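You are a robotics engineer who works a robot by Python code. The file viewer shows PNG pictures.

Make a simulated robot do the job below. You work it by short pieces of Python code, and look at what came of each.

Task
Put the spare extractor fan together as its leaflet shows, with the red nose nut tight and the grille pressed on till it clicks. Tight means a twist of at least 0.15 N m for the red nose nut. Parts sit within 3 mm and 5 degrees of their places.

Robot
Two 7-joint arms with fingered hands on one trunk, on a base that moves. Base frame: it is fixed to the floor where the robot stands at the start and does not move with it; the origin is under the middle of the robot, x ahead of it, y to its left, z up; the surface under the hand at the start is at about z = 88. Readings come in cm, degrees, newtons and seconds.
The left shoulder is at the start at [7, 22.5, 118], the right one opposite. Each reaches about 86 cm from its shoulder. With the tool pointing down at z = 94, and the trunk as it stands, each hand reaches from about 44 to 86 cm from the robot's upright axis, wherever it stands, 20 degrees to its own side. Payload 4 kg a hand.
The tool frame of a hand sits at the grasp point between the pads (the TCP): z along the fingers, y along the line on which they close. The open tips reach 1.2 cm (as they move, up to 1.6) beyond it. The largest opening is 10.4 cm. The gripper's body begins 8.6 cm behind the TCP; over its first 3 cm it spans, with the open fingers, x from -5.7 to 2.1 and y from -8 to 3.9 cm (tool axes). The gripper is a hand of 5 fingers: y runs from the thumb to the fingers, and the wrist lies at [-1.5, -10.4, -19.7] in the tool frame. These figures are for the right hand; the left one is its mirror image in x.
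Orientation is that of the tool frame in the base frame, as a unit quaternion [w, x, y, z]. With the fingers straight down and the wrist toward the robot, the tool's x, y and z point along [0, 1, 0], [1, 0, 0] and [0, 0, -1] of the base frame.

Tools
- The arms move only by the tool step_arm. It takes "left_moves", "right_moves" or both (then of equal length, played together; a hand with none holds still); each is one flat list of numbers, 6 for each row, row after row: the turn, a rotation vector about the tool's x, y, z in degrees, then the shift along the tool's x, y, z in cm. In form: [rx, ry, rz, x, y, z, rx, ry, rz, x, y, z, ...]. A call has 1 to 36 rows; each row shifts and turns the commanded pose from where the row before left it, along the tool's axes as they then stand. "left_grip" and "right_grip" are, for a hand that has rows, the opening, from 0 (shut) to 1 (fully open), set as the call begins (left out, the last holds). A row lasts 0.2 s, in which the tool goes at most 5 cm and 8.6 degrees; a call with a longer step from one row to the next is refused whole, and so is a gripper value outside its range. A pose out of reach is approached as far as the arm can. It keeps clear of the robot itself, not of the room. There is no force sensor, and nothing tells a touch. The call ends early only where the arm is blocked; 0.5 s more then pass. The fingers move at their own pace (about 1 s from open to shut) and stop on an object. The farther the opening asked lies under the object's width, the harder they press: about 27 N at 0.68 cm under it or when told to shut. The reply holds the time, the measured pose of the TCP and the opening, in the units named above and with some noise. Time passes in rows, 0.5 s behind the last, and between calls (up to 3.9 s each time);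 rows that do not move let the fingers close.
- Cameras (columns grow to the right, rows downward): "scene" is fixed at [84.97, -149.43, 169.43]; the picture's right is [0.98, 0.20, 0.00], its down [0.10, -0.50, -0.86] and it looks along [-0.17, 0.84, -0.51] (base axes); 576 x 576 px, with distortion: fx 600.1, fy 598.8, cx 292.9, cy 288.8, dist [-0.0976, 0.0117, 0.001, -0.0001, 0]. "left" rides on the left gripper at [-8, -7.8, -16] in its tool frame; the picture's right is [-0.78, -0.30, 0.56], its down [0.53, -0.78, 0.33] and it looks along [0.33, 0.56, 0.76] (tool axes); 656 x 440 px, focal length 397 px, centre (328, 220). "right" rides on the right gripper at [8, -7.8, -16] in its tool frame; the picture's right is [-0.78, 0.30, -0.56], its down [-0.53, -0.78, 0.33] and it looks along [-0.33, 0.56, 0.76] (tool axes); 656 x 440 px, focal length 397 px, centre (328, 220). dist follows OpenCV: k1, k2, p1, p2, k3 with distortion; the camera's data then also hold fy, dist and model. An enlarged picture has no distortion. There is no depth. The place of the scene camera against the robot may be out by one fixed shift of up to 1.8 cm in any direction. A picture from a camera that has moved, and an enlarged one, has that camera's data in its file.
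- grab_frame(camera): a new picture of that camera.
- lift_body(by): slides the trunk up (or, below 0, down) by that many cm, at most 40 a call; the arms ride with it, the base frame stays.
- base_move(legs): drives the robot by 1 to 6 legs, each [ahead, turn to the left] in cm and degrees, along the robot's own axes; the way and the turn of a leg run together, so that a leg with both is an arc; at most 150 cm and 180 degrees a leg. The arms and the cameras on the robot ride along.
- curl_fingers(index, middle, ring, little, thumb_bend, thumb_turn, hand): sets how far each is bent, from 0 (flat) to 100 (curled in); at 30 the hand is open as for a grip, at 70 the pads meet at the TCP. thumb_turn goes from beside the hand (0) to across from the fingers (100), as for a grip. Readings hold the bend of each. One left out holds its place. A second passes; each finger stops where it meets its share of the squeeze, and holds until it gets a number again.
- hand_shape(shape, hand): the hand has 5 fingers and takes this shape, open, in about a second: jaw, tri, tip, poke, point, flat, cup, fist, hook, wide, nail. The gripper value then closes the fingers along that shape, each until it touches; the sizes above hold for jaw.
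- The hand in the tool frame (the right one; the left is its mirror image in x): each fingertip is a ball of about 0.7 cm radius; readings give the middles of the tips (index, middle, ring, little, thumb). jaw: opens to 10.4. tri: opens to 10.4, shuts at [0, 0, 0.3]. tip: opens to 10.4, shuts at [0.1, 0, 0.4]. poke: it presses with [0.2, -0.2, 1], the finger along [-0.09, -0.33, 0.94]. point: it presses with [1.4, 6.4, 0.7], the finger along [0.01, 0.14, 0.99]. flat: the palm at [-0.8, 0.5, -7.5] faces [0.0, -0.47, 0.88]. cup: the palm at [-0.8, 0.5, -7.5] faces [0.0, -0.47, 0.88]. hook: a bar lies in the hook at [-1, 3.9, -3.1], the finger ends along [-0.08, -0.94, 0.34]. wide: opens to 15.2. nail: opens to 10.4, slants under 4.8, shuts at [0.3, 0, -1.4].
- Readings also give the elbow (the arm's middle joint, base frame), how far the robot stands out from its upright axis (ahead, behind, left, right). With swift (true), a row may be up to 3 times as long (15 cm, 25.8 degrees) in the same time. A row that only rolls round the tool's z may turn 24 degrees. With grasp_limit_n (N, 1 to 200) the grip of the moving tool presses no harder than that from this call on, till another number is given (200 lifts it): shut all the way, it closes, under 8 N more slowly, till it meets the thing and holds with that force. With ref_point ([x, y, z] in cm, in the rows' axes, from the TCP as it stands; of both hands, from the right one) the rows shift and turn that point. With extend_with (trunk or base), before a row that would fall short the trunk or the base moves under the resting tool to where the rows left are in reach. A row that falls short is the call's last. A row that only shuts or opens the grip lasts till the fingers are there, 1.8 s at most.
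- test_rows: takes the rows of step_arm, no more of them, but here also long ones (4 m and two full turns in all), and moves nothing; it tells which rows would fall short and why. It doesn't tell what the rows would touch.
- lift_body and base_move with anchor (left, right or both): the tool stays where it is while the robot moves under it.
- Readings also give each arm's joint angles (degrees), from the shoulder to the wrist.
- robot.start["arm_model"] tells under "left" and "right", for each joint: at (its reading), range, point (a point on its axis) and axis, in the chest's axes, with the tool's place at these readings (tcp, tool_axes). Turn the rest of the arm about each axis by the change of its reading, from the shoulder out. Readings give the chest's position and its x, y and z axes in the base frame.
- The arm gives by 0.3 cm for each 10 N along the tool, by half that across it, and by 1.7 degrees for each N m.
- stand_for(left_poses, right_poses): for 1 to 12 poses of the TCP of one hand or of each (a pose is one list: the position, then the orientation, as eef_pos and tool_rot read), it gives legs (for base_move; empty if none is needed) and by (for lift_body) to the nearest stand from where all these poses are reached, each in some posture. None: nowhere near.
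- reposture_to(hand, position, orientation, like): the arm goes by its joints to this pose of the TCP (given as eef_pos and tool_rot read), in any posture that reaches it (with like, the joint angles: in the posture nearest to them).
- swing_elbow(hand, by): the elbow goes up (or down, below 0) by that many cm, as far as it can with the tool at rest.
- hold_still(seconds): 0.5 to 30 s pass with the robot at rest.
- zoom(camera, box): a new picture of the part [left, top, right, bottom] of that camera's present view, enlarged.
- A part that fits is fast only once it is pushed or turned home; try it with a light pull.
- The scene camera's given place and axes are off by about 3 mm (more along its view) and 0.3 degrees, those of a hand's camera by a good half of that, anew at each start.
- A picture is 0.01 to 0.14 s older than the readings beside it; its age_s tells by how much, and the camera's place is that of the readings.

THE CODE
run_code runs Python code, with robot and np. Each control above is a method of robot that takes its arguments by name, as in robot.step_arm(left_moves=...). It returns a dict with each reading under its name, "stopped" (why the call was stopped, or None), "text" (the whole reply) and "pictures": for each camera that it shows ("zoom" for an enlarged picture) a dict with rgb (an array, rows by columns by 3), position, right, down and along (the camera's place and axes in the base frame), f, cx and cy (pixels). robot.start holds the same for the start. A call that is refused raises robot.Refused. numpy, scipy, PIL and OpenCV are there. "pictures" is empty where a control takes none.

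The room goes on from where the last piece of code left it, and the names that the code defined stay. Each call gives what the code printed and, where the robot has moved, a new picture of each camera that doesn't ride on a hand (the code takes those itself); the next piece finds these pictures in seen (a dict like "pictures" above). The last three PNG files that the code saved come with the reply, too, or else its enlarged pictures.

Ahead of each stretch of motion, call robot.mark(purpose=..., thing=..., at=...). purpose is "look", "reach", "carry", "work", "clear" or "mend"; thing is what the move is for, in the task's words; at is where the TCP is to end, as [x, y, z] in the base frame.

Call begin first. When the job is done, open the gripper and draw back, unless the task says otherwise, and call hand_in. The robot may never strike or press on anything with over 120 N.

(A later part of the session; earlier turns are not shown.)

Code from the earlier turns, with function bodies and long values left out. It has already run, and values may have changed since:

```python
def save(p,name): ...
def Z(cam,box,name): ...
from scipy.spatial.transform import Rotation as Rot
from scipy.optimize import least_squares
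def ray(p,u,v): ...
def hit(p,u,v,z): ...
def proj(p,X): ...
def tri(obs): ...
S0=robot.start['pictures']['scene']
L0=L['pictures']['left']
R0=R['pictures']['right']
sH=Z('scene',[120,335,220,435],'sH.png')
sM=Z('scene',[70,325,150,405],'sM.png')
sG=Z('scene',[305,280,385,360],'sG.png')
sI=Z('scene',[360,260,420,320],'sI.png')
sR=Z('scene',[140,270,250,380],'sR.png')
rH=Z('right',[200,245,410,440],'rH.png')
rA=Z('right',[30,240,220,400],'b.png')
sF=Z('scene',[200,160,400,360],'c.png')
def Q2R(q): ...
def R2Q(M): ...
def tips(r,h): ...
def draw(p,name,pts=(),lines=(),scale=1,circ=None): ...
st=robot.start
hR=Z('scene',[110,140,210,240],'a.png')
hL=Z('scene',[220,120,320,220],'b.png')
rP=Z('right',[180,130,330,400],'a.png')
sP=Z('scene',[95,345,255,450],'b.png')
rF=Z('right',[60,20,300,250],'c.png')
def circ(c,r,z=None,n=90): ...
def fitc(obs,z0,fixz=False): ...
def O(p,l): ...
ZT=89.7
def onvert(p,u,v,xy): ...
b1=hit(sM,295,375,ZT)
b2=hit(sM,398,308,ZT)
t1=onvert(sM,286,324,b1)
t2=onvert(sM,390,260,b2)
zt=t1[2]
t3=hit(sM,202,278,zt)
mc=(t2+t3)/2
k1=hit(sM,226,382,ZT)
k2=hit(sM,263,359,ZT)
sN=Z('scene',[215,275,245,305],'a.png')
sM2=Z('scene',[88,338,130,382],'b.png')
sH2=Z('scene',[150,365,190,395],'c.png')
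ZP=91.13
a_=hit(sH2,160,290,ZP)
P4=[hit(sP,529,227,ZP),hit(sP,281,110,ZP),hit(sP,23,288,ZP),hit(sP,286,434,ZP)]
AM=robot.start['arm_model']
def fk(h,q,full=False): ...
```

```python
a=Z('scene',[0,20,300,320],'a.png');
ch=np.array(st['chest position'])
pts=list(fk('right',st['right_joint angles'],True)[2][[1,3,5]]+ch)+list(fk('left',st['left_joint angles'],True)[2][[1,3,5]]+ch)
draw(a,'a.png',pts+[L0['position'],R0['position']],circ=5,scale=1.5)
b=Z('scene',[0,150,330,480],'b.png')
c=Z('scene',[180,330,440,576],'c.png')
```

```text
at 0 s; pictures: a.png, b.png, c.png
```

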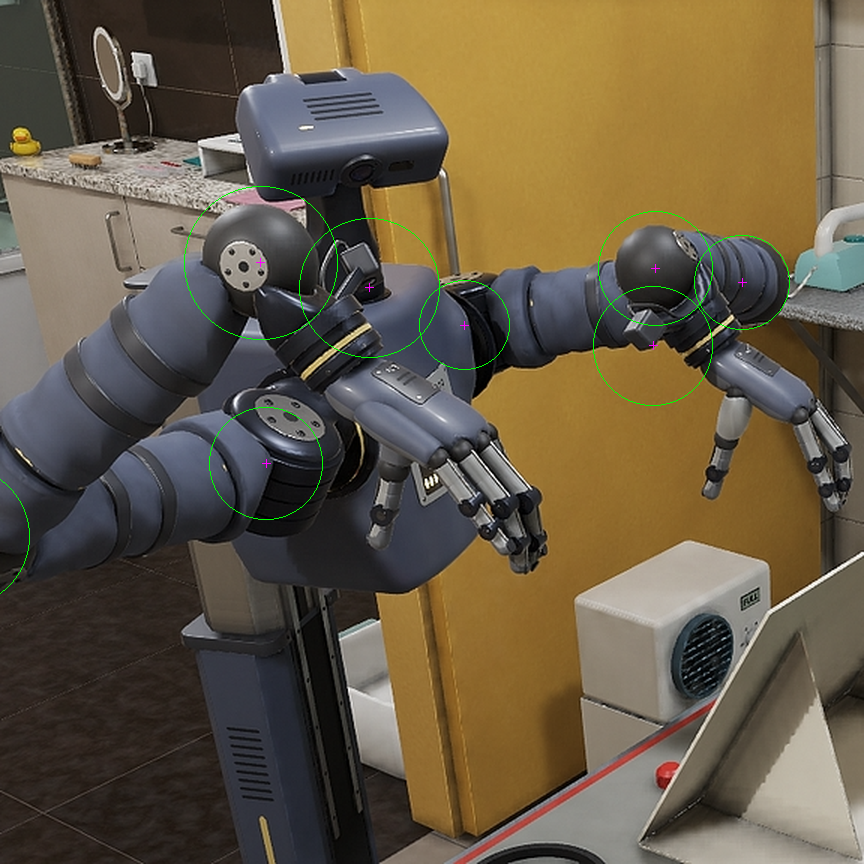

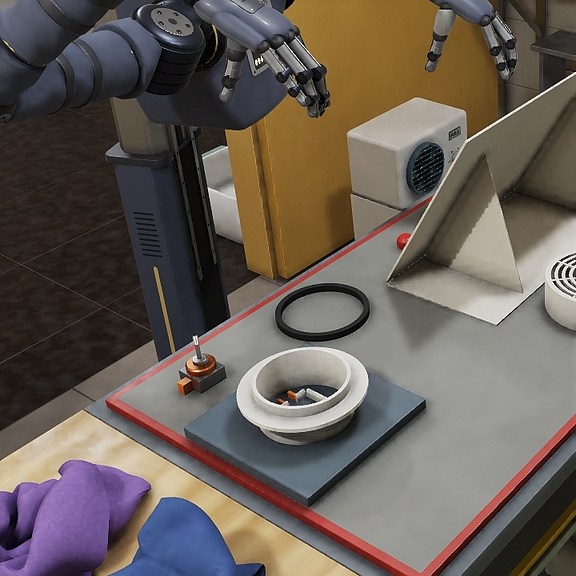

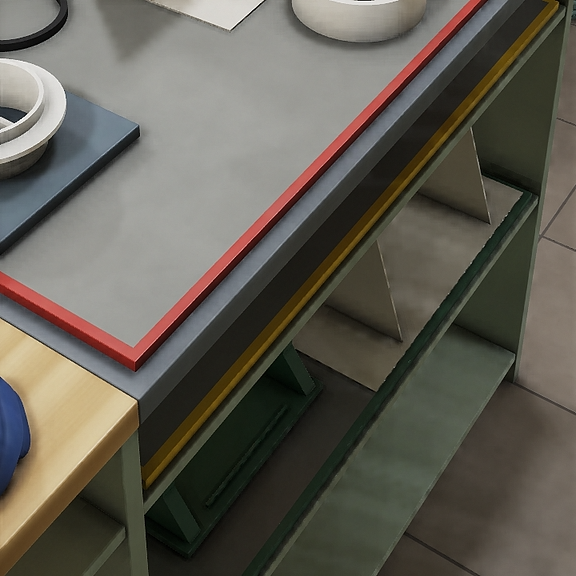

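```python
TH=np.radians(-22.9);U=np.array([np.cos(TH),np.sin(TH),0]);V=np.array([-np.sin(TH),np.cos(TH),0]);ZZ=np.array([0,0,1.])
print('door',hit(S0,155,312,0),'edge',hit(S0,44,385,88)@U,hit(R0,0,372,88)@U)
def rz(a): return Rot.from_euler('z',a,degrees=True).as_matrix()
def ori(head,pitch=0,roll=0):
    # tool y along heading, z down; pitch about tool x, roll about tool y
    M=rz(head)@np.array([[0,1,0],[1,0,0],[0,0,-1.]])
    return M@Rot.from_euler('x',pitch,degrees=True).as_matrix()@Rot.from_euler('y',roll,degrees=True).as_matrix()
def rod(a,t):
    K=np.array([[0,-a[2],a[1]],[a[2],0,-a[0]],[-a[1],a[0],0]]);return np.eye(3)+np.sin(t)*K+(1-np.cos(t))*K@K
MOD={h:(np.array(AM[h]['point']),np.array(AM[h]['axis'])/np.linalg.norm(AM[h]['axis'],axis=1)[:,None],np.array(AM[h]['at']),np.array(AM[h]['range']),np.array(AM[h]['tcp']),np.array(AM[h]['tool_axes']).T) for h in AM}
def fkj(h,q):
    P,A,at,rg,tcp,ta=MOD[h];Rm=np.eye(3);t=np.zeros(3);pts=[];ax=[]
    for i in range(7):
        pts.append(Rm@P[i]+t);ax.append(Rm@A[i]);Ri=rod(A[i],np.radians(q[i]-at[i]));t=Rm@(P[i]-Ri@P[i])+t;Rm=Rm@Ri
    T=Rm@tcp+t;pts=np.array(pts);ax=np.array(ax)
    return T,Rm@ta,pts,np.vstack([np.cross(ax,T-pts).T,ax.T*20]),ax
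def ik(h,T,M,q0,it=40,null=0.0,qn=None):
    q=np.array(q0,float);rg=MOD[h][3];mid=rg.mean(1);hw=(rg[:,1]-rg[:,0])/2
    for k in range(it):
        t,m,pts,J,ax=fkj(h,q)
        e=np.r_[T-t,20*Rot.from_matrix(M@m.T).as_rotvec()]
        if np.linalg.norm(e)<0.02 and (null==0 or k>5): break
        Jp=J.T@np.linalg.inv(J@J.T+0.5*np.eye(6));dq=np.degrees(Jp@e)
        if null:
            g=-((q-mid)/hw)**5*30 if qn is None else (qn-q)
            dq+=null*(np.eye(7)-Jp@J)@g
        dq*=min(1,20/np.abs(dq).max());q=np.clip(q+dq,rg[:,0]+1,rg[:,1]-1)
    return q,np.linalg.norm(e)
# leaflet points
LA=np.array([43.28,-34.16,89.9]);LB=np.array([56.93,-39.4,116.0]);LD=np.array([15.04,38.97,0])
LP=[LA+(LB-LA)*s+LD*t for s in np.linspace(0,1,20) for t in np.linspace(0,1,28)]
g1=hit(sF,286,457,89.9);g2=hit(sF,429,331,89.9);print(g1@U,g1@V,g2@U,g2@V)
for g in (g1,g2):
    t=(g-LA)@LD/(LD@LD);top=LA+(LB-LA)*0.8+LD*t
    LP+=[g+(top-g)*s for s in np.linspace(0,1,15)]
LP=np.array(LP)
def segd(P,a,b):
    d=b-a;t=np.clip((P-a)@d/(d@d),0,1);return np.linalg.norm(P-a-t[:,None]*d,axis=1).min()
def clear(h,q,base,P=None):
    P=LP if P is None else P
    t,m,pts,J,ax=fkj(h,q);Rb=rz(base[2]);o=np.array([base[0],base[1],base[3]])
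    t=Rb@t+o;m=Rb@m;pts=pts@Rb.T+o;s=1 if h=='right' else -1
    W=lambda x,y,z:t+m@np.array([s*x,y,z])
    return dict(up=segd(P,pts[1],pts[3])-6,fore=segd(P,pts[3],pts[5])-5,hand=segd(P,pts[5],W(-1.5,1,-8))-4.2,cam=segd(P,W(8,-7.8,-17),W(3,-7,-15))-2.5,fing=min(segd(P,W(-1.5,3,-7),W(-1.5,4,0))-3.5,segd(P,W(0,-3,-9),W(0,-4,0))-1.8)),pts[3]
def toC(base,T,M):
    Rb=rz(base[2]);return Rb.T@(np.array(T)-np.array([base[0],base[1],base[3]])),Rb.T@M
def family(h,base,T,M,seeds,step=8):
    # all elbow swivels reachable within limits
    Tc,Mc=toC(base,T,M);out=[];rg=MOD[h][3]
    for s in seeds:
        q,e=ik(h,Tc,Mc,s,60,null=0.3)
        if e>0.1: continue
        if any(np.abs(q-o).max()<12 for o in out): continue
        out.append(q)
        for sg in (1,-1):
            qq=q.copy();prev=None
            for k in range(50):
                J=fkj(h,qq)[3];n=np.linalg.svd(J)[2][-1]
                n=n*sg if prev is None else n*np.sign(n@prev)
                prev=n;q2=qq+n*step
                if (q2<rg[:,0]+1).any() or (q2>rg[:,1]-1).any(): break
                qq,e=ik(h,Tc,Mc,q2,6)
                if e>0.1 or (k>5 and np.abs(qq-q).max()<step*0.6): break
                out.append(qq)
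    return out
qR0=np.array(st['right_joint angles'])
SEEDS=[qR0,np.array([80,30,-40,50,80,-60,30.]),np.array([60,30,0,60,0,-40,0.]),np.array([80,40,-70,60,60,-70,-30.])]
import time
IMP=np.array([82.3,-15.4,92.4])
t0=time.time()
for base in [(0,0,0,130),(10,-4,0,135),(10,-4,20,135),(13,3,20,135),(13,3,40,135),(13,3,20,128)]:
    for head in (20,45,67,90):
        F=family('right',base,IMP,ori(head),SEEDS[1:3])
        if not F: print(base,head,None);continue
        cs=[min(clear('right',q,base)[0].values()) for q in F];i=int(np.argmax(cs))
        print(base,head,len(F),round(min(cs),1),round(cs[i],1),F[i].round(),clear('right',F[i],base)[1].round())
print(time.time()-t0)
```

```text
door [-36.57  90.85   0.  ] edge 38.59566809437137 40.32064707461162
70.63322237528638 -5.458002490440934 69.8976226939842 19.85183579419671
(0, 0, 0, 130) 20 None
(0, 0, 0, 130) 45 None
(0, 0, 0, 130) 67 None
(0, 0, 0, 130) 90 None
(10, -4, 0, 135) 20 34 -4.7 -2.0 [  85.    7. -145.   44.  123.  -14.   13.] [ 50. -29. 131.]
(10, -4, 0, 135) 45 50 -4.9 -2.0 [  77.    7. -133.   25.  162.  -33.  -57.] [ 49. -29. 126.]
(10, -4, 0, 135) 67 None
(10, -4, 0, 135) 90 None
(10, -4, 20, 135) 20 53 -4.9 0.5 [  93.   40. -144.   73.   52.  -14.   78.] [ 56. -33. 135.]
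(10, -4, 20, 135) 45 56 -4.9 2.4 [  89.   42. -140.   63.  161.  -13.  -54.] [ 55. -34. 133.]
(10, -4, 20, 135) 67 51 -4.9 2.6 [  80.   41. -124.   49.  160.  -36.  -79.] [ 55. -33. 129.]
(10, -4, 20, 135) 90 47 -3.0 0.3 [  71.   29. -117.   17.  161.  -67. -102.] [ 55. -27. 125.]
(13, 3, 20, 135) 20 56 -4.9 0.5 [  94.   53. -143.   81.   42.  -14.   78.] [ 56. -32. 135.]
(13, 3, 20, 135) 45 58 -4.8 2.5 [  90.   54. -139.   71.  159.  -13.  -60.] [ 55. -33. 134.]
(13, 3, 20, 135) 67 53 -4.9 3.3 [  82.   52. -127.   58.  162.  -35.  -86.] [ 56. -32. 131.]
(13, 3, 20, 135) 90 50 -4.9 2.8 [  82.   18.  144.   38.  -97.  -75. -131.] [ 60. -16. 129.]
(13, 3, 40, 135) 20 65 -4.8 0.3 [ 100.   90. -144.   92.   38.  -17.   68.] [ 55. -34. 134.]
(13, 3, 40, 135) 45 66 -4.9 2.7 [  99.   88. -144.   82.  142.  -13.  -55.] [ 56. -33. 134.]
(13, 3, 40, 135) 67 62 -4.8 5.2 [  94.   38.  143.   71.  -85.  -66. -142.] [ 66. -10. 135.]
(13, 3, 40, 135) 90 57 -4.9 5.9 [  88.   41.  145.   57.  -99.  -75. -147.] [ 66. -11. 133.]
(13, 3, 20, 128) 20 57 -5.0 -0.3 [ 105.   58. -143.   88.   61.  -21.   57.] [ 54. -35. 131.]
(13, 3, 20, 128) 45 59 -4.8 1.6 [ 104.   58. -144.   79.  138.  -17.  -39.] [ 54. -35. 131.]
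(13, 3, 20, 128) 67 58 -4.8 2.9 [ 101.   13.  146.   67.  -93.  -63. -128.] [ 60. -13. 133.]
(13, 3, 20, 128) 90 53 -4.9 2.7 [  94.   16.  143.   50. -102.  -77. -133.] [ 60. -14. 129.]
6.511134624481201
at 0 s; pictures: none, as the robot has not moved
```

```python
print(robot.stand_for(right_poses=[list(IMP)+R2Q(ori(67))])['text'])
print(robot.stand_for(right_poses=[list(IMP)+R2Q(ori(100))])['text'])
print(robot.stand_for(right_poses=[list(IMP)+R2Q(ori(135))])['text'])
t0=time.time();res=[]
for v in (-15,0,12):
  for hd in (25,45,65):
    for zc in (132,144):
      b=10*U+v*V;base=(b[0],b[1],hd,zc)
      for head in (55,75,95):
        F=family('right',base,IMP,ori(head),[np.array([85,50,-125,55,150,-35,-80.]),np.array([85,50,-100,55,-30,40,100.])],step=12)
        if not F: continue
        cs=[min(clear('right',q,base)[0].values()) for q in F];i=int(np.argmax(cs))
        print(v,hd,zc,head,round(cs[i],1),F[i].round(),clear('right',F[i],base)[1].round())
print(time.time()-t0)
```

```text
legs: [[0.0, 26.6], [16.77, 0.0], [0.0, 3.4]]
by: 0.0
legs: [[0.0, 33.7], [81.12, 0.0], [0.0, -33.7]]
by: 0.0
legs: [[0.0, 33.7], [81.12, 0.0], [0.0, -33.7]]
by: 0.0
-15 25 132 55 0.1 [  84.   24. -143.   33.   -3.   32.  118.] [ 52. -34. 127.]
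-15 45 132 55 3.4 [  93.   62. -141.   62.  -19.   20.  123.] [ 56. -37. 131.]
-15 45 132 75 4.0 [  89.   55. -145.   47.    5.   40.   90.] [ 57. -34. 130.]
-15 45 132 95 0.9 [  76.   46. -143.   20.   11.   67.   75.] [ 56. -29. 125.]
-15 45 144 55 3.0 [  68.   46. -143.   35.   31.   26.   87.] [ 56. -30. 134.]
-15 65 132 55 4.4 [-45. 106. -29.  70.  51.  25.  67.] [ 59. -28. 137.]
-15 65 132 75 4.3 [  93.   90. -141.   57.   -9.   39.   90.] [ 57. -33. 131.]
-15 65 132 95 4.3 [  81.   79. -144.   40.    9.   60.   68.] [ 59. -28. 129.]
-15 65 144 55 4.2 [  57.   72. -135.   48.   52.   28.   65.] [ 58. -26. 137.]
-15 65 144 75 3.8 [  43.   65. -127.   27.   39.   50.   68.] [ 57. -25. 132.]
0 25 132 55 3.0 [  94.   50. -142.   65.  -11.   22.  110.] [ 56. -34. 132.]
0 25 132 75 3.7 [  90.   45. -144.   50.    1.   42.   85.] [ 57. -31. 130.]
0 25 132 95 1.9 [  81.   36. -143.   28.    4.   66.   71.] [ 57. -27. 126.]
0 25 144 55 3.1 [  72.   37. -143.   40.   23.   28.   82.] [ 56. -28. 134.]
0 45 132 55 3.7 [ 103.   37.  142.   77.  -80.  -56. -134.] [ 63. -12. 136.]
0 45 132 75 4.8 [ 100.   80. -146.   66.  -13.   38.   87.] [ 58. -33. 132.]
0 45 132 95 5.4 [  90.   73. -141.   53.   -7.   57.   69.] [ 60. -29. 130.]
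0 45 144 55 5.0 [  72.   66. -144.   57.   46.   25.   58.] [ 60. -27. 138.]
0 45 144 75 5.9 [  65.   61. -142.   42.   31.   44.   59.] [ 60. -24. 135.]
0 45 144 95 2.5 [ 43.  51. -79.  11. -28.  70.  62.] [ 58. -21. 128.]
0 65 132 55 5.0 [-12. 106. -78.  78.  67.  39.  45.] [ 63. -19. 139.]
0 65 132 75 6.4 [-14. 102. -74.  67.  48.  51.  47.] [ 63. -19. 136.]
0 65 132 95 6.8 [-39.  98. -51.  54.  36.  65.  43.] [ 64. -18. 134.]
0 65 144 55 -1.1 [ 141.  132. -146.   58.  106.  -41.  -67.] [ 50. -29. 127.]
0 65 144 75 6.0 [  16.   79. -105.   43.   47.   52.   48.] [ 62. -19. 136.]
0 65 144 95 3.8 [  14.   67. -107.   17.   37.   73.   48.] [ 61. -17. 130.]
12 25 132 55 2.8 [  97.   20.  141.   73.  -79.  -62. -132.] [ 63.  -9. 134.]
12 25 132 75 3.7 [  92.   63. -138.   61.  -11.   44.   82.] [ 57. -29. 131.]
12 25 132 95 4.3 [  88.   54. -144.   46.   -3.   63.   63.] [ 59. -25. 130.]
12 25 144 55 4.0 [  73.   53. -141.   52.   26.   29.   68.] [ 58. -25. 136.]
12 25 144 75 4.3 [  66.   47. -139.   34.   17.   50.   63.] [ 58. -22. 133.]
12 45 132 55 5.2 [-52. 116. -38.  80.  70.  43.  40.] [ 64. -17. 139.]
12 45 132 75 6.8 [-62. 116. -32.  69.  55.  55.  40.] [ 65. -16. 137.]
12 45 132 95 4.9 [  92.   88. -140.   57.  -16.   61.   63.] [ 60. -25. 131.]
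12 45 144 55 5.2 [  65.   77. -143.   60.   49.   34.   47.] [ 62. -21. 139.]
12 45 144 75 6.4 [  57.   72. -139.   46.   35.   50.   48.] [ 63. -19. 136.]
12 45 144 95 5.6 [  49.   63. -142.   27.   34.   70.   42.] [ 63. -16. 132.]
12 65 132 55 4.9 [   8.  103. -112.   74.   71.   54.   38.] [ 66. -11. 138.]
12 65 132 75 6.2 [  17.  100. -119.   63.   55.   64.   36.] [ 66. -12. 135.]
12 65 132 95 5.0 [  84.  110. -145.   51.   -2.   68.   50.] [ 61. -18. 131.]
12 65 144 55 0.4 [ 124.  133. -146.   54.  -44.   43.   90.] [ 53. -22. 131.]
12 65 144 75 0.6 [ 137.  131. -142.   38.  -58.   65.   73.] [ 55. -18. 128.]
14.868498086929321
at 0 s; pictures: scene
```

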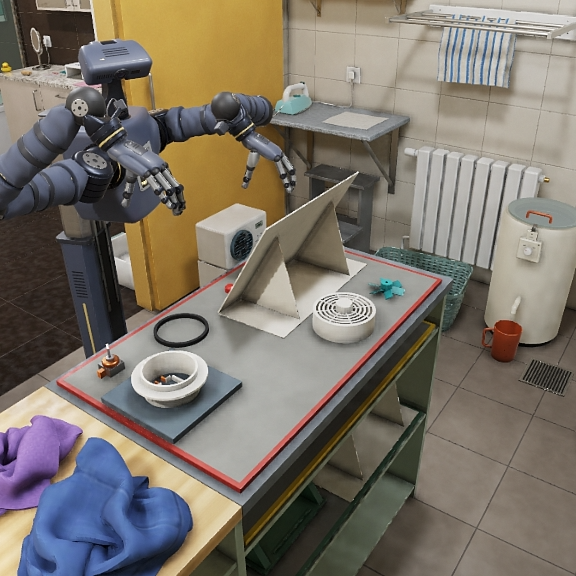

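```python
def pose(r,h='right'): return np.array(r[h+'_eef_pos'],float),Q2R(r[h+'_tool_rot'])
def rows_between(poses):
    out=[]
    for (p0,M0),(p1,M1) in zip(poses[:-1],poses[1:]):
        out+=list(np.degrees(Rot.from_matrix(M0.T@M1).as_rotvec()))+list(M0.T@(p1-p0))
    return [float(x) for x in out]
r=robot.test_rows(right_moves=rows_between([pose(st),(np.array([27.5,-59.4,104]),ori(0)),(np.array([27.5,-59.4,94.5]),ori(0)),(np.array([27.5,-59.4,104]),ori(0)),(np.array([43.2,-64.4,104]),ori(-90)),(np.array([43.2,-64.4,96]),ori(-90))]))
print(r['text']);print({k:v for k,v in r.items() if k not in('text','pictures')})
HC=np.array([43.25,-64.35,0])
for base in [(0,0,0,118),(0,0,0,128),(10,-1,0,122),(10,-1,20,122),(10,-1,40,122),(10,-1,40,134),(10,-1,20,134)]:
    s=''
    for head in range(-210,121,15):
        Tc,Mc=toC(base,HC+[0,0,98.5],ori(head))
        ok=any(ik('right',Tc,Mc,q,50,null=0.3)[1]<0.1 for q in (qR0,np.array([30,60,-30,60,30,-40,0.]),np.array([30,60,-30,60,-30,60,0.])))
        s+='#' if ok else '.'
    print(base,s)
```

```text
every row is in reach
right fingertips at the last pose, as now bent (base frame): [[43.7, -70.2, 95.7], [42.0, -70.3, 95.6], [40.3, -70.3, 96.0], [38.8, -70.1, 97.9], [43.1, -58.5, 95.8]]
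{'stopped': None, 'every row is in reach': '', 'right fingertips at the last pose, as now bent (base frame)': [[43.7, -70.2, 95.7], [42.0, -70.3, 95.6], [40.3, -70.3, 96.0], [38.8, -70.1, 97.9], [43.1, -58.5, 95.8]]}
(0, 0, 0, 118) ..##################...
(0, 0, 0, 128) ..##################...
(10, -1, 0, 122) ..####################.
(10, -1, 20, 122) #######################
(10, -1, 40, 122) ##########..###########
(10, -1, 40, 134) ###################...#
(10, -1, 20, 134) #######################
at 0 s; pictures: scene
```

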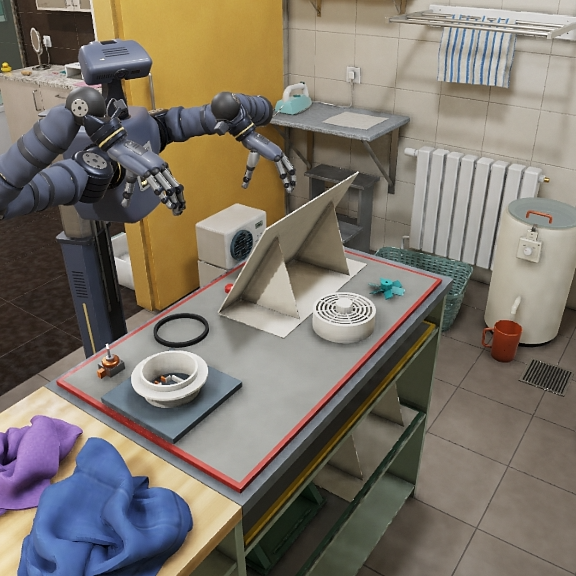

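```python
from scipy.spatial.transform import Slerp
from scipy.interpolate import PchipInterpolator
CMD={'right':(np.array([36.04,-47.32,122.92]),ori(0)),'left':(np.array([50.0,-9.68,113.48]),ori(0))}
last=st
def path(start,wps,vmax=4.0,wmax=7.5,n=None,ease=True):
    P=[start]+[(np.array(p,float),M) for p,M in wps]
    s=[0]
    for (p0,M0),(p1,M1) in zip(P[:-1],P[1:]):
        s.append(s[-1]+max(np.linalg.norm(p1-p0)/vmax,np.degrees(Rot.from_matrix(M0.T@M1).magnitude())/wmax,1e-3))
    s=np.array(s);pos=PchipInterpolator(s,np.array([p for p,_ in P]));sl=Slerp(s,Rot.from_matrix([M for _,M in P]))
    N=n or max(1,int(np.ceil(s[-1]+(1.5 if ease else 0))))
    while True:
        w=np.ones(N)
        if ease and N>=4: w[0]=0.55;w[-1]=0.35;w[-2]=0.75
        ss=np.clip(np.r_[0,np.cumsum(w)]/w.sum()*s[-1],0,s[-1])
        out=[(pos(x),sl(x).as_matrix()) for x in ss]
        rw=np.array(rows_between(out)).reshape(-1,6)
        if np.linalg.norm(rw[:,:3],axis=1).max()<8.55 and np.linalg.norm(rw[:,3:],axis=1).max()<4.95: return out
        N+=1
def head_of(M): return np.degrees(np.arctan2(M[1,1],M[0,1]))
def show(r,hs=('right',)):
    print('t',r['time'],'stopped',r['stopped'])
    for h in hs:
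        p,M=pose(r,h);print(h,p,'head %.2f'%head_of(M),'zaxis',np.round(M[:,2],3).tolist(),'dev',p-CMD[h][0],np.degrees(Rot.from_matrix(M@CMD[h][1].T).as_rotvec()),'open',r[h+'_opening'])
        print('  q',r[h+'_joint angles'],'elbow',r[h+'_elbow']);print('  tips',r[h+'_fingertips'],'bend',r[h+'_bend'])
def go(wps,grip=None,left=None,vmax=4.0,wmax=7.5,test=False,n=None,ease=True,hold=0,quiet=False,**kw):
    global last
    pr=path(CMD['right'],wps,vmax,wmax,n,ease)
    if left:
        pl=path(CMD['left'],left,vmax,wmax)
        N=max(len(pr),len(pl))-1
        pr=path(CMD['right'],wps,vmax,wmax,N);pl=path(CMD['left'],left,vmax,wmax,N)
        kw['left_moves']=rows_between(pl)+[0.]*6*hold
    kw['right_moves']=rows_between(pr)+[0.]*6*hold
    if test:
        print(len(pr)-1,robot.test_rows(**{k:v for k,v in kw.items() if k.endswith('moves')})['text']);return pr
    if grip is not None: kw['right_grip']=grip
    r=robot.step_arm(**kw);last=r
    CMD['right']=pr[-1]
    if left: CMD['left']=pl[-1]
    if not quiet or r['stopped']: show(r,('right','left') if left else ('right',))
    if r['stopped']: print(r['text'])
    return r
robot.mark(purpose='reach',thing='motor',at=[27.5,-59.4,94.8])
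r=robot.hand_shape(shape='tip',hand='right');last=r;show(r)
a=Z('scene',[110,140,210,240],'a.png')
p=robot.grab_frame(camera='right')['pictures']['right'];save(p,'b.png')
```

```text
t 0.9 stopped None
right [ 36.04 -47.31 122.91] head 0.00 zaxis [0.001, -0.001, -1.0] dev [ 0.    0.01 -0.01] [-0.08 -0.08  0.  ] open 10.32
  q [57.6, 104.5, -16.2, 108.8, 104.4, -90.3, 14.3] elbow [1.59, -54.69, 123.87]
  tips [[0.1, 5.76, 0.34], [-0.91, -0.43, -4.24], [-2.47, -0.83, -5.09], [-3.7, -0.86, -5.46], [0.0, -5.9, 0.16]] bend [31.0, 90.0, 92.0, 92.0, 30.0, 97.0]
at 1 s; pictures: scene, a.png, b.png
```

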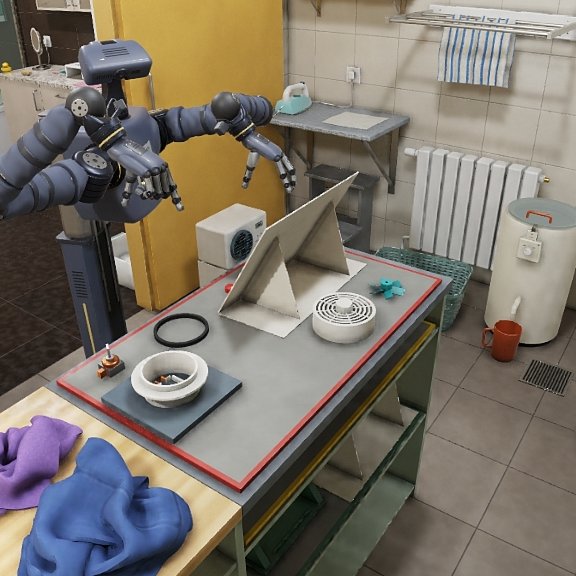

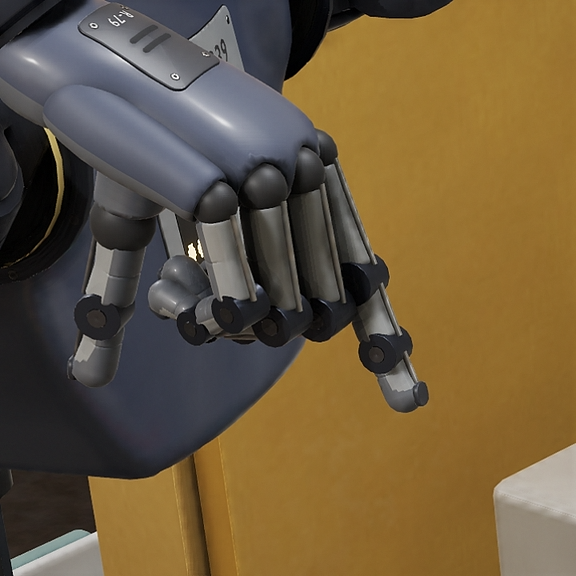

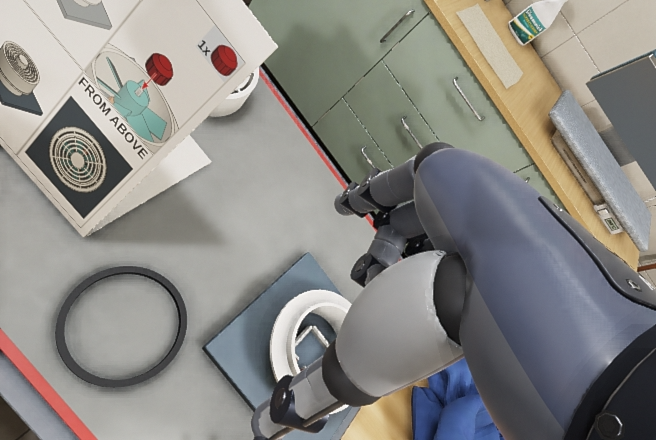

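```python
MC=np.array([27.52,-59.37,0])
wp=[(MC+[0,0,102],ori(25))]
lw=[([30,24,114],ori(-60))]
go(wp,left=lw,test=True)
robot.mark(purpose='reach',thing='motor',at=[27.5,-59.4,102])
r=go(wp,left=lw,grip=0.3)
def G(cam,name=None):
    p=robot.grab_frame(camera=cam)['pictures'][cam]
    if name: save(p,name)
    return p
R1=G('right','a.png');L1=G('left','b.png')
```

```text
12 every row is in reach
left fingertips at the last pose, as now bent (base frame): [[32.3, 18.7, 113.7], [33.8, 19.4, 113.6], [35.4, 20.2, 114.0], [36.5, 21.2, 115.9], [27.0, 29.1, 113.8]]
right fingertips at the last pose, as now bent (base frame): [[32.6, -56.8, 101.7], [27.4, -60.4, 106.2], [27.8, -62.0, 107.0], [28.0, -63.1, 107.5], [22.1, -61.9, 101.8]]
t 3.7 stopped None
right [ 27.39 -59.58 102.03] head 25.07 zaxis [0.0, 0.0, -1.0] dev [-0.13 -0.21  0.03] [0.   0.   0.07] open 3.11
  q [83.3, 122.8, -80.6, 99.4, 122.8, -69.1, -52.7] elbow [-9.0, -51.34, 119.98]
  tips [[0.09, 2.34, 0.4], [-0.89, -0.41, -4.72], [-2.45, -0.7, -5.65], [-3.61, -0.79, -6.27], [0.04, -2.39, 0.3]] bend [57.0, 93.0, 95.0, 96.0, 58.0, 100.0]
left [ 29.85  24.04 114.1 ] head -60.09 zaxis [0.006, 0.002, -1.0] dev [-0.15  0.04  0.1 ] [ 0.09 -0.33 -0.09] open 10.34
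  q [86.2, 88.7, -45.4, 137.1, 124.4, -79.5, -3.8] elbow [9.22, 55.44, 119.1]
  tips [[-0.69, 5.85, 0.35], [1.14, 5.87, 0.37], [2.85, 5.96, -0.01], [4.29, 5.71, -1.91], [-0.01, -5.92, 0.22]] bend [30.0, 30.0, 30.0, 30.0, 30.0, 97.0]
at 4 s; pictures: scene, a.png, b.png
```

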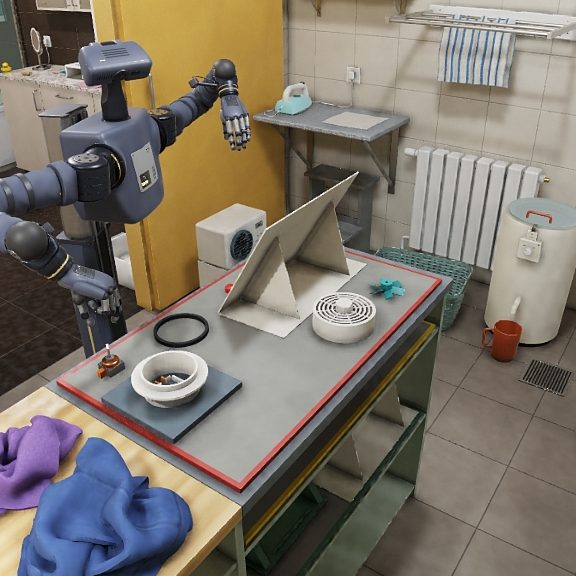

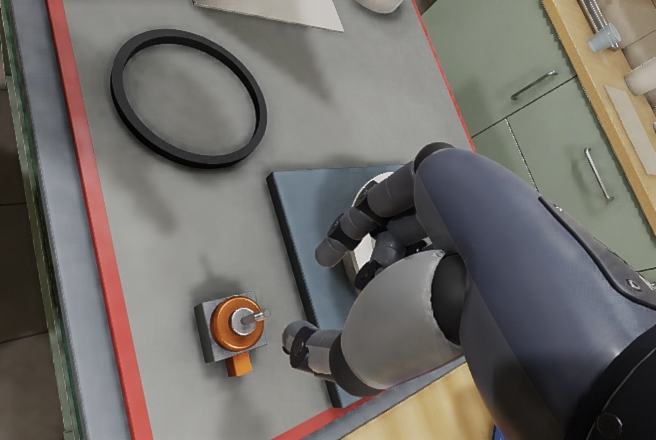

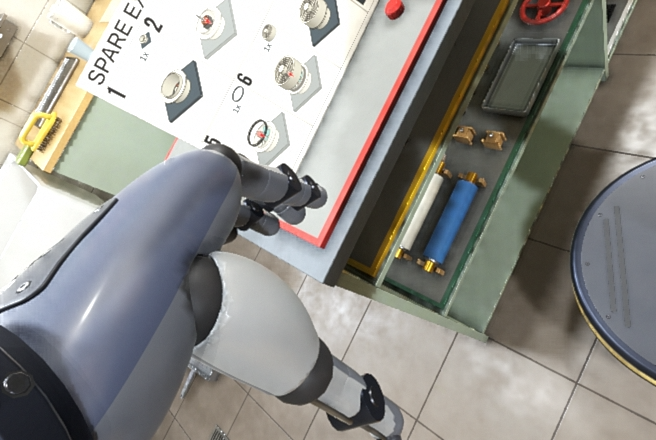

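```python
for z in (20,25,30,35): print(z,fitc(O(L1,[(656,157),(600,196),(571,262),(590,330),(656,388)]),z,True))
for z in (0,10,15): print('shelf foot',z,hit(L1,486,338,z)@U,hit(L1,607,75,z)@U)
print('top edge',hit(L1,331,285,88)@U,hit(L1,331,285,88)@V)
r1M=Z('right',[180,275,330,385],'a.png')
l1N=Z('left',[350,0,440,50],'b.png')
l1F=Z('left',[110,0,350,160],'c.png')
```

```text
20 (array([-2.31,  0.58, 29.09, 20.  ]), np.float64(0.36610204868435403))
25 (array([-1.34,  1.77, 27.77, 25.  ]), np.float64(0.34945566941063433))
30 (array([-0.38,  2.97, 26.45, 30.  ]), np.float64(0.3328129609570496))
35 (array([ 0.59,  4.16, 25.13, 35.  ]), np.float64(0.3161622983553656))
shelf foot 0 40.84806355499887 40.076543458520035
shelf foot 10 38.24449767891999 37.53233898095456
shelf foot 15 36.942714740880554 36.26023674217183
top edge 37.568449958161324 36.025626745203006
at 4 s; pictures: a.png, b.png, c.png
```

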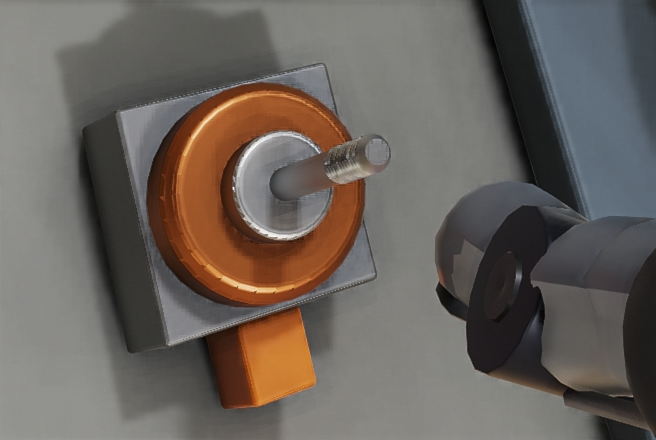

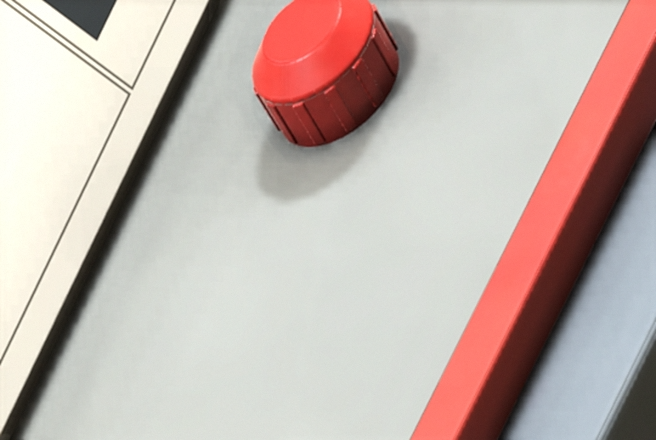

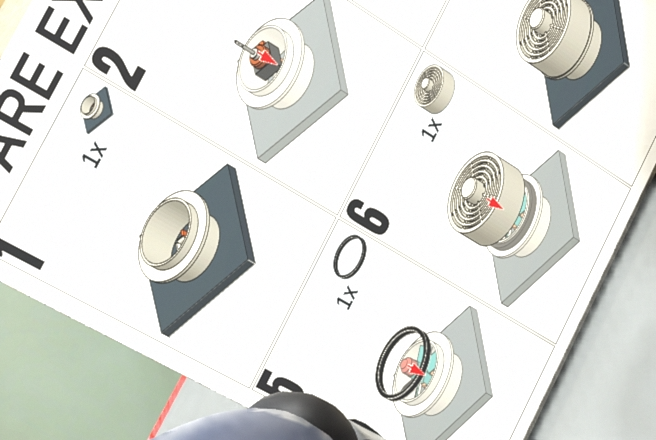

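```python
print('shaft top',tri([(r1M,378,152),(sM2,262,70)]))
print('collar top',tri([(r1M,283,185),(sM2,297,246)]))
cs=[tri([(r1M,117,111),(S0,0,0)])]
print('box corner near',tri([(r1M,376,277),(sM2,296,423)]))
print('box corner right',tri([(r1M,324,64),(sM2,486,304)]))
print('box corner left',tri([(r1M,167,345),(sM2,139,336)]))
B=np.array([hit(r1M,u,v,91.62) for u,v in [(117,111),(324,64),(376,277),(167,345)]]);print(B,B.mean(0))
for i in range(4):
    d=B[(i+1)%4]-B[i];print(np.linalg.norm(d),np.degrees(np.arctan2(d[1],d[0])))
print('nut',tri([(l1N,304,22),(sN,287,216)]))
rr=robot.grab_frame(camera='right');print(rr.keys())
for i in range(3): print(robot.grab_frame(camera='right')['pictures']['right']['position'])
print(R1['position'],pose(last)[0]+pose(last)[1]@np.array([8,-7.8,-16]), R0['position'],pose(st)[0]+pose(st)[1]@np.array([8,-7.8,-16]))
```

```text
shaft top (array([ 27.24, -59.31,  96.42]), [0.19521707143683492, 0.19521707143682063])
collar top (array([ 27.24, -59.3 ,  92.9 ]), [0.1991101329059954, 0.19911013290598287])
box corner near (array([ 28.21, -61.85,  91.41]), [0.20959934241358338, 0.20959934241358805])
box corner right (array([ 29.83, -58.36,  91.36]), [0.21995584336293247, 0.21995584336294235])
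box corner left (array([ 24.7 , -60.26,  91.43]), [0.17814963845283818, 0.1781496384528169])
[[ 26.09 -56.88  91.62]
 [ 29.53 -58.47  91.62]
 [ 27.94 -61.92  91.62]
 [ 24.5  -60.34  91.62]] [ 27.02 -59.4   91.62]
3.7850069553684027 -24.733240985183855
3.801959937525926 -114.59924659672274
3.7908905860938478 155.2595336585146
3.801472675500759 65.31209285866431
nut (array([ 42.49, -22.61,  91.  ]), [0.3400915935867015, 0.3400915935867028])
dict_keys(['stopped', 'text', 'taken', 'pictures'])
[ 16.88 -55.47 117.95]
[ 16.88 -55.47 117.95]
[ 16.88 -55.47 117.95]
[ 16.88 -55.47 117.95] [ 16.94 -55.64 118.03] [ 28.15 -39.35 138.81] [ 28.24 -39.29 138.88]
at 4 s; pictures: none, as the robot has not moved
```

```python
st1=last
s1T=Z('scene',[70,285,160,375],'a.png');r1T=Z('right',[265,225,400,385],'b.png')
T1=tips(st1,'right')[[0,4]]
draw(s1T,'a.png',T1,circ=0.7,scale=2);draw(r1T,'b.png',T1,circ=0.7,scale=2)
print(proj(s1T,T1)*2,proj(r1T,T1)*2)
```

```text
[[563.66 472.81]
 [258.43 508.38]] [[656.52 165.46]
 [501.88 637.9 ]]
at 4 s; pictures: a.png, b.png
```

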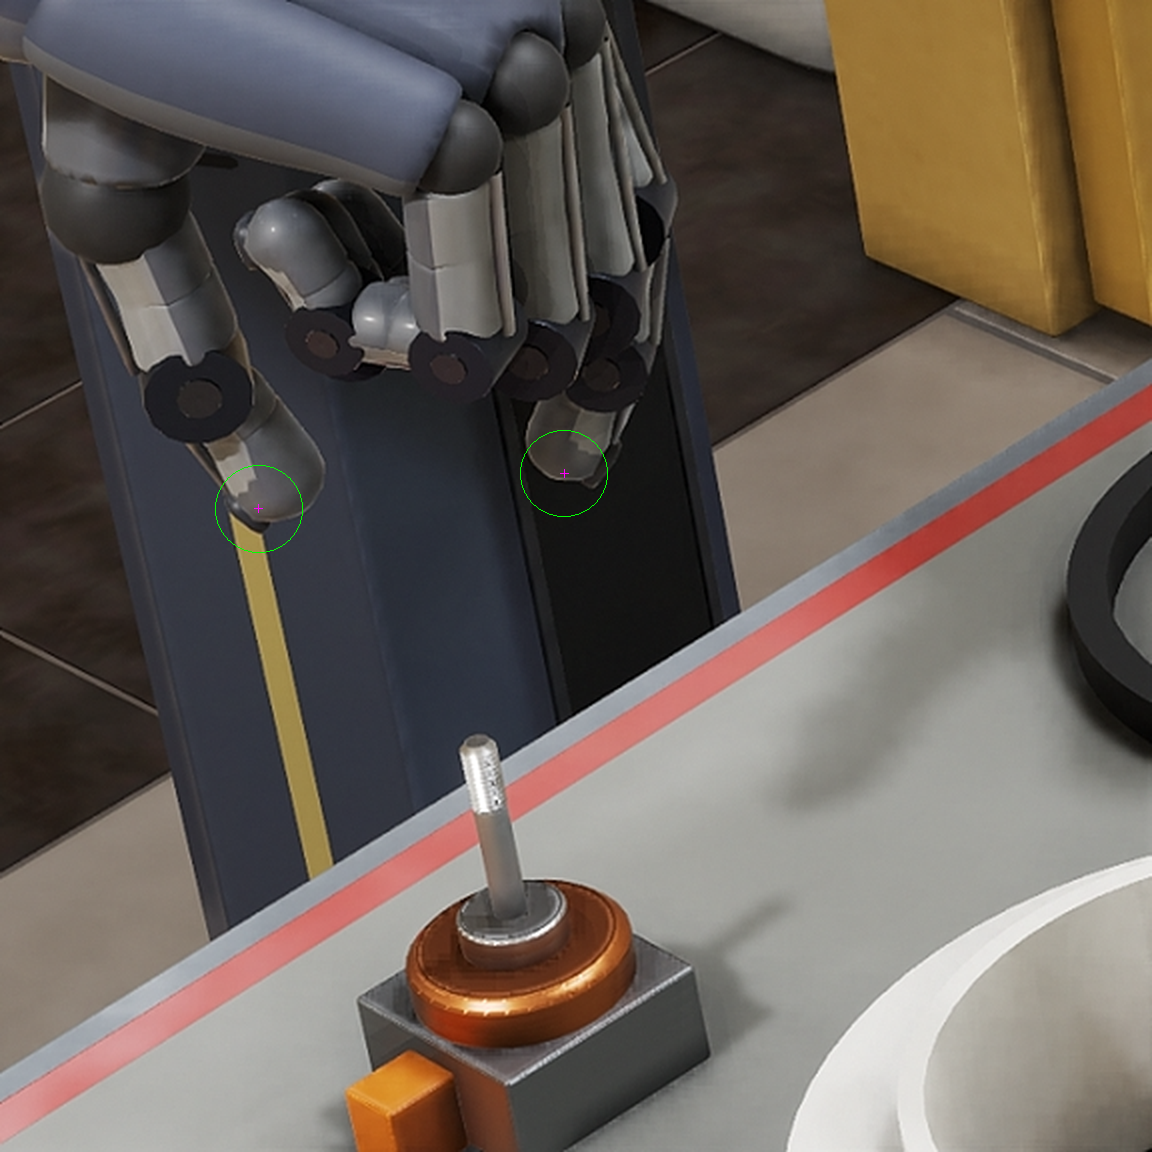

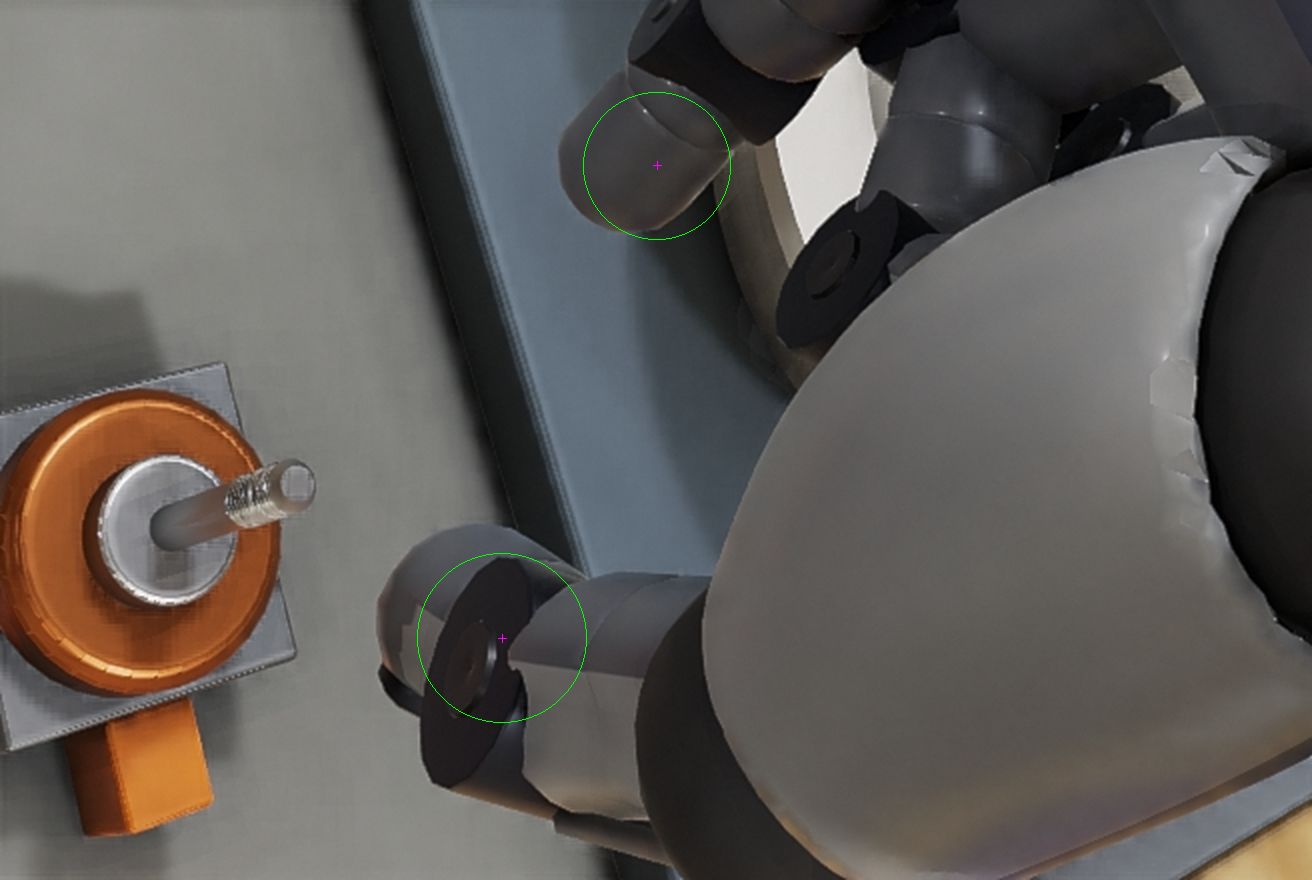

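```python
OBS=[]  # (cam, picture, u, v, point name or known xyz, sigma cm)
def ob(cam,p,u,v,X,s=0.04): OBS.append((cam,p,u,v,X,s))
CAL={c:np.zeros(6) for c in ('scene','right','left')}
def cor(cam,p,c=None):
    c=CAL[cam] if c is None else c
    A=np.array([p['right'],p['down'],p['along']],float).T
    uu,_,vv=np.linalg.svd(A);A=uu@vv
    A2=A@Rot.from_rotvec(np.radians(c[3:])).as_matrix()
    q=dict(p);q['position']=np.array(p['position'])+A@c[:3];q['right'],q['down'],q['along']=A2.T
    return q
t0R=tips(st,'right');t0L=tips(st,'left')
ob('scene',hR,144/1.5,555/1.5,t0R[4],0.1);ob('scene',hR,531/1.5,576/1.5,t0R[3],0.1);ob('scene',hR,572/1.5,631/1.5,t0R[2],0.1)
ob('scene',hL,216/1.5,572/1.5,t0L[4],0.1);ob('scene',hL,591/1.5,610/1.5,t0L[0],0.1)
ob('scene',s1T,568/2,440/2,T1[0],0.07);ob('scene',s1T,272/2,472/2,T1[1],0.12)
ob('right',r1T,627/2,165/2,T1[0],0.05);ob('right',r1T,472/2,618/2,T1[1],0.12)
for n,l in dict(plFL=[('right',rP,414,201),('scene',sP,529,227)],plNL=[('right',rP,244,355),('scene',sP,281,110),('right',R1,271,172)],
  lfB=[('right',rF,388,272),('scene',sF,243,511),('right',R1,344,31)],lfF=[('right',rF,146,415),('scene',sF,55,441),('right',R1,194,4)],
  lfTR=[('right',rF,515,50),('scene',sF,190,200)],lfTL=[('left',L0,151,106),('scene',sF,453,35),('left',L1,79,91)]).items():
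    for c,p,u,v in l: ob(c,p,u,v,n,0.12)
for n,l in dict(shaft=[('right',r1M,378,152),('scene',sM2,262,70)],collar=[('right',r1M,283,185),('scene',sM2,297,246)],bx1=[('right',r1M,376,277),('scene',sM2,296,423)],bx2=[('right',r1M,324,64),('scene',sM2,486,304)],bx3=[('right',r1M,167,345),('scene',sM2,139,336)],nut=[('left',l1N,304,22),('scene',sN,287,216)]).items():
    for c,p,u,v in l: ob(c,p,u,v,n,0.05)
def BA(verbose=True):
    names=sorted({o[4] for o in OBS if isinstance(o[4],str)});cams=['scene','right','left']
    X0=[tri([(o[1],o[2],o[3]) for o in OBS if isinstance(o[4],str) and o[4]==n])[0] for n in names]
    pri={'scene':[1,1,1.1,.3,.3,.3],'right':[.17,.17,.25,.17,.17,.17],'left':[.17,.17,.25,.17,.17,.17]}
    def f(x):
        r=[x[6*i:6*i+6]/pri[c] for i,c in enumerate(cams)]
        for c,p,u,v,X,s in OBS:
            i=cams.index(c);q=cor(c,p,x[6*i:6*i+6])
            if isinstance(X,str): j=names.index(X);X=x[18+3*j:21+3*j]
            d=np.dot(X-q['position'],q['along'])
            r.append((proj(q,X)[0]-[u,v])*d/q['f']/s)
        return np.concatenate(r)
    s=least_squares(f,np.r_[np.concatenate([CAL[c] for c in cams]),np.ravel(X0)],loss='soft_l1',f_scale=2)
    for i,c in enumerate(cams): CAL[c]=s.x[6*i:6*i+6]
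    PT={n:s.x[18+3*j:21+3*j] for j,n in enumerate(names)}
    if verbose:
        print(CAL);print(PT)
        for o,e in zip(OBS,s.fun[18:].reshape(-1,2)):
            if np.abs(e*o[5]).max()>0.08: print(o[0],o[4],e*o[5])
    return PT
PT=BA()
```

```text
{'scene': array([ 0.97,  0.32, -1.34, -0.04, -0.3 , -0.01]), 'right': array([ 0.28,  0.01, -0.25,  0.05, -0.02,  0.12]), 'left': array([-0.17,  0.14, -0.03, -0.04, -0.38, -0.06])}
{'bx1': array([ 28.36, -62.24,  91.03]), 'bx2': array([ 30.  , -58.68,  91.01]), 'bx3': array([ 24.78, -60.62,  91.01]), 'collar': array([ 27.37, -59.65,  92.53]), 'lfB': array([ 61.3 , -41.  ,  89.42]), 'lfF': array([ 43.37, -34.17,  89.39]), 'lfTL': array([ 72.29,   0.21, 115.52]), 'lfTR': array([ 57.31, -39.58, 115.93]), 'nut': array([ 42.94, -22.99,  90.83]), 'plFL': array([ 56.46, -59.59,  90.74]), 'plNL': array([ 38.13, -51.66,  90.61]), 'shaft': array([ 27.39, -59.66,  96.12])}
scene [ 30.16 -47.31 122.73] [ 0.09 -0.1 ]
scene [ 25.21 -60.56 101.73] [-0.01  0.08]
right [ 25.21 -60.56 101.73] [0.  0.1]
right lfB [-0.09 -0.03]
right lfB [0.09 0.04]
right lfF [-0.08  0.08]
right lfF [ 0.11 -0.03]
left lfTL [0.07 0.13]
left lfTL [-0.12 -0.07]
at 4 s; pictures: none, as the robot has not moved
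```

```python
sc=lambda p:cor('scene',p); rc=lambda p:cor('right',p)
b1=onvert(sc(sM2),313,518,PT['bx1']);print('table',b1)
ZT=b1[2]
robot.mark(purpose='reach',thing='motor',at=[27.4,-59.7,94.5])
dev=pose(last)[0]-CMD['right'][0]
r=go([(np.array([27.37,-59.73,94.5])-dev,ori(25))],vmax=2.5)
r2=Z('right',[240,225,400,385],'a.png');s2=Z('scene',[75,315,145,385],'b.png')
print(pose(r)[1].T@(PT['shaft']-pose(r)[0]))
```

```text
table [ 28.34 -62.25  89.07]
t 5.1 stopped None
right [ 27.41 -59.49  94.53] head 25.07 zaxis [0.0, 0.0, -1.0] dev [-0.09  0.03  0.06] [0.   0.   0.07] open 3.11
  q [85.1, 122.1, -94.2, 99.4, 122.6, -58.8, -59.0] elbow [-8.69, -51.26, 118.93]
  tips [[0.09, 2.34, 0.4], [-0.89, -0.41, -4.72], [-2.45, -0.7, -5.65], [-3.61, -0.79, -6.27], [0.04, -2.39, 0.3]] bend [57.0, 93.0, 95.0, 96.0, 58.0, 100.0]
[-0.15 -0.09 -1.59]
at 5 s; pictures: scene, a.png, b.png
```

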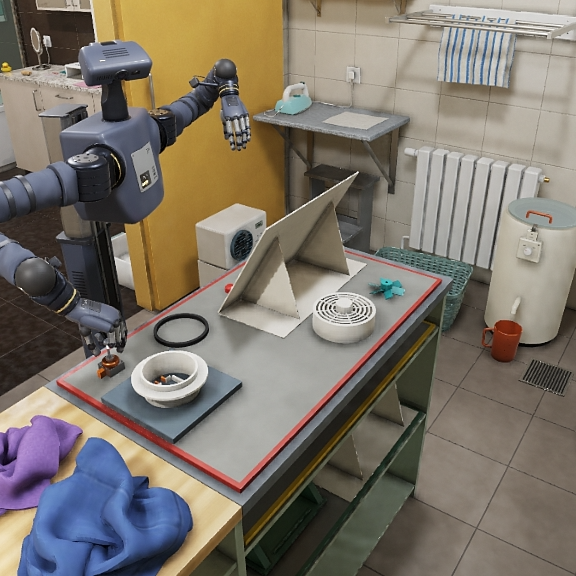

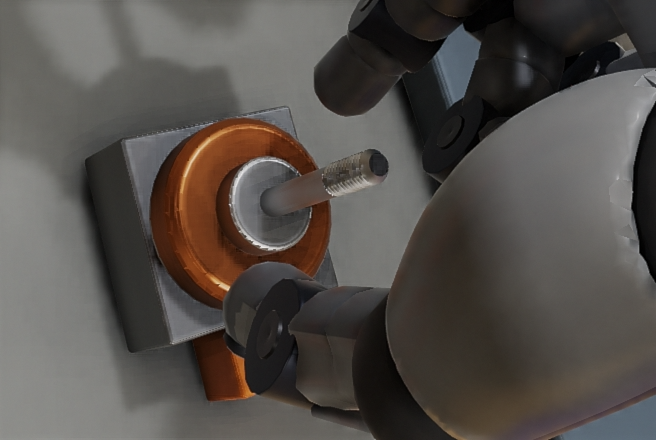

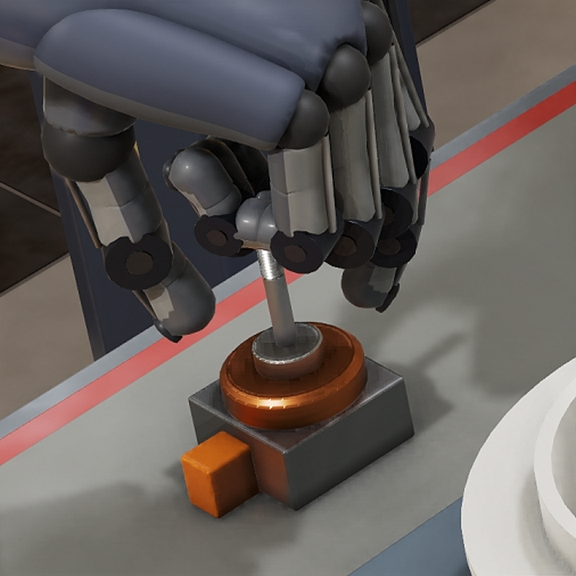

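```python
def intool(X,r=None):
    p,M=pose(r or last);return (np.array(X)-p)@M
print(proj(rc(r2),[PT['shaft'],PT['collar'],PT['bx2']]))
print(intool(hit(rc(r2),377,164,96.12)),intool(hit(rc(r2),271,202,92.53)))
print(tri([(rc(r2),377,164),(sc(sM2),262,70)]),tri([(rc(r2),271,202),(sc(sM2),297,246)]))
T2=tips(last,'right')[[0,4]]
draw(sc(s2),'a.png',T2,circ=0.7,scale=1.5)
```

```text
[[363.56 180.75]
 [255.63 217.78]
 [274.35 118.82]]
[-0.29  0.3  -1.59] [-0.31  0.33  2.  ]
(array([ 27.57, -59.68,  96.26]), [0.15658772306657953, 0.15658772306659607]) (array([ 27.59, -59.69,  92.71]), [0.17090583705980836, 0.17090583705980708])
at 5 s; pictures: a.png
```

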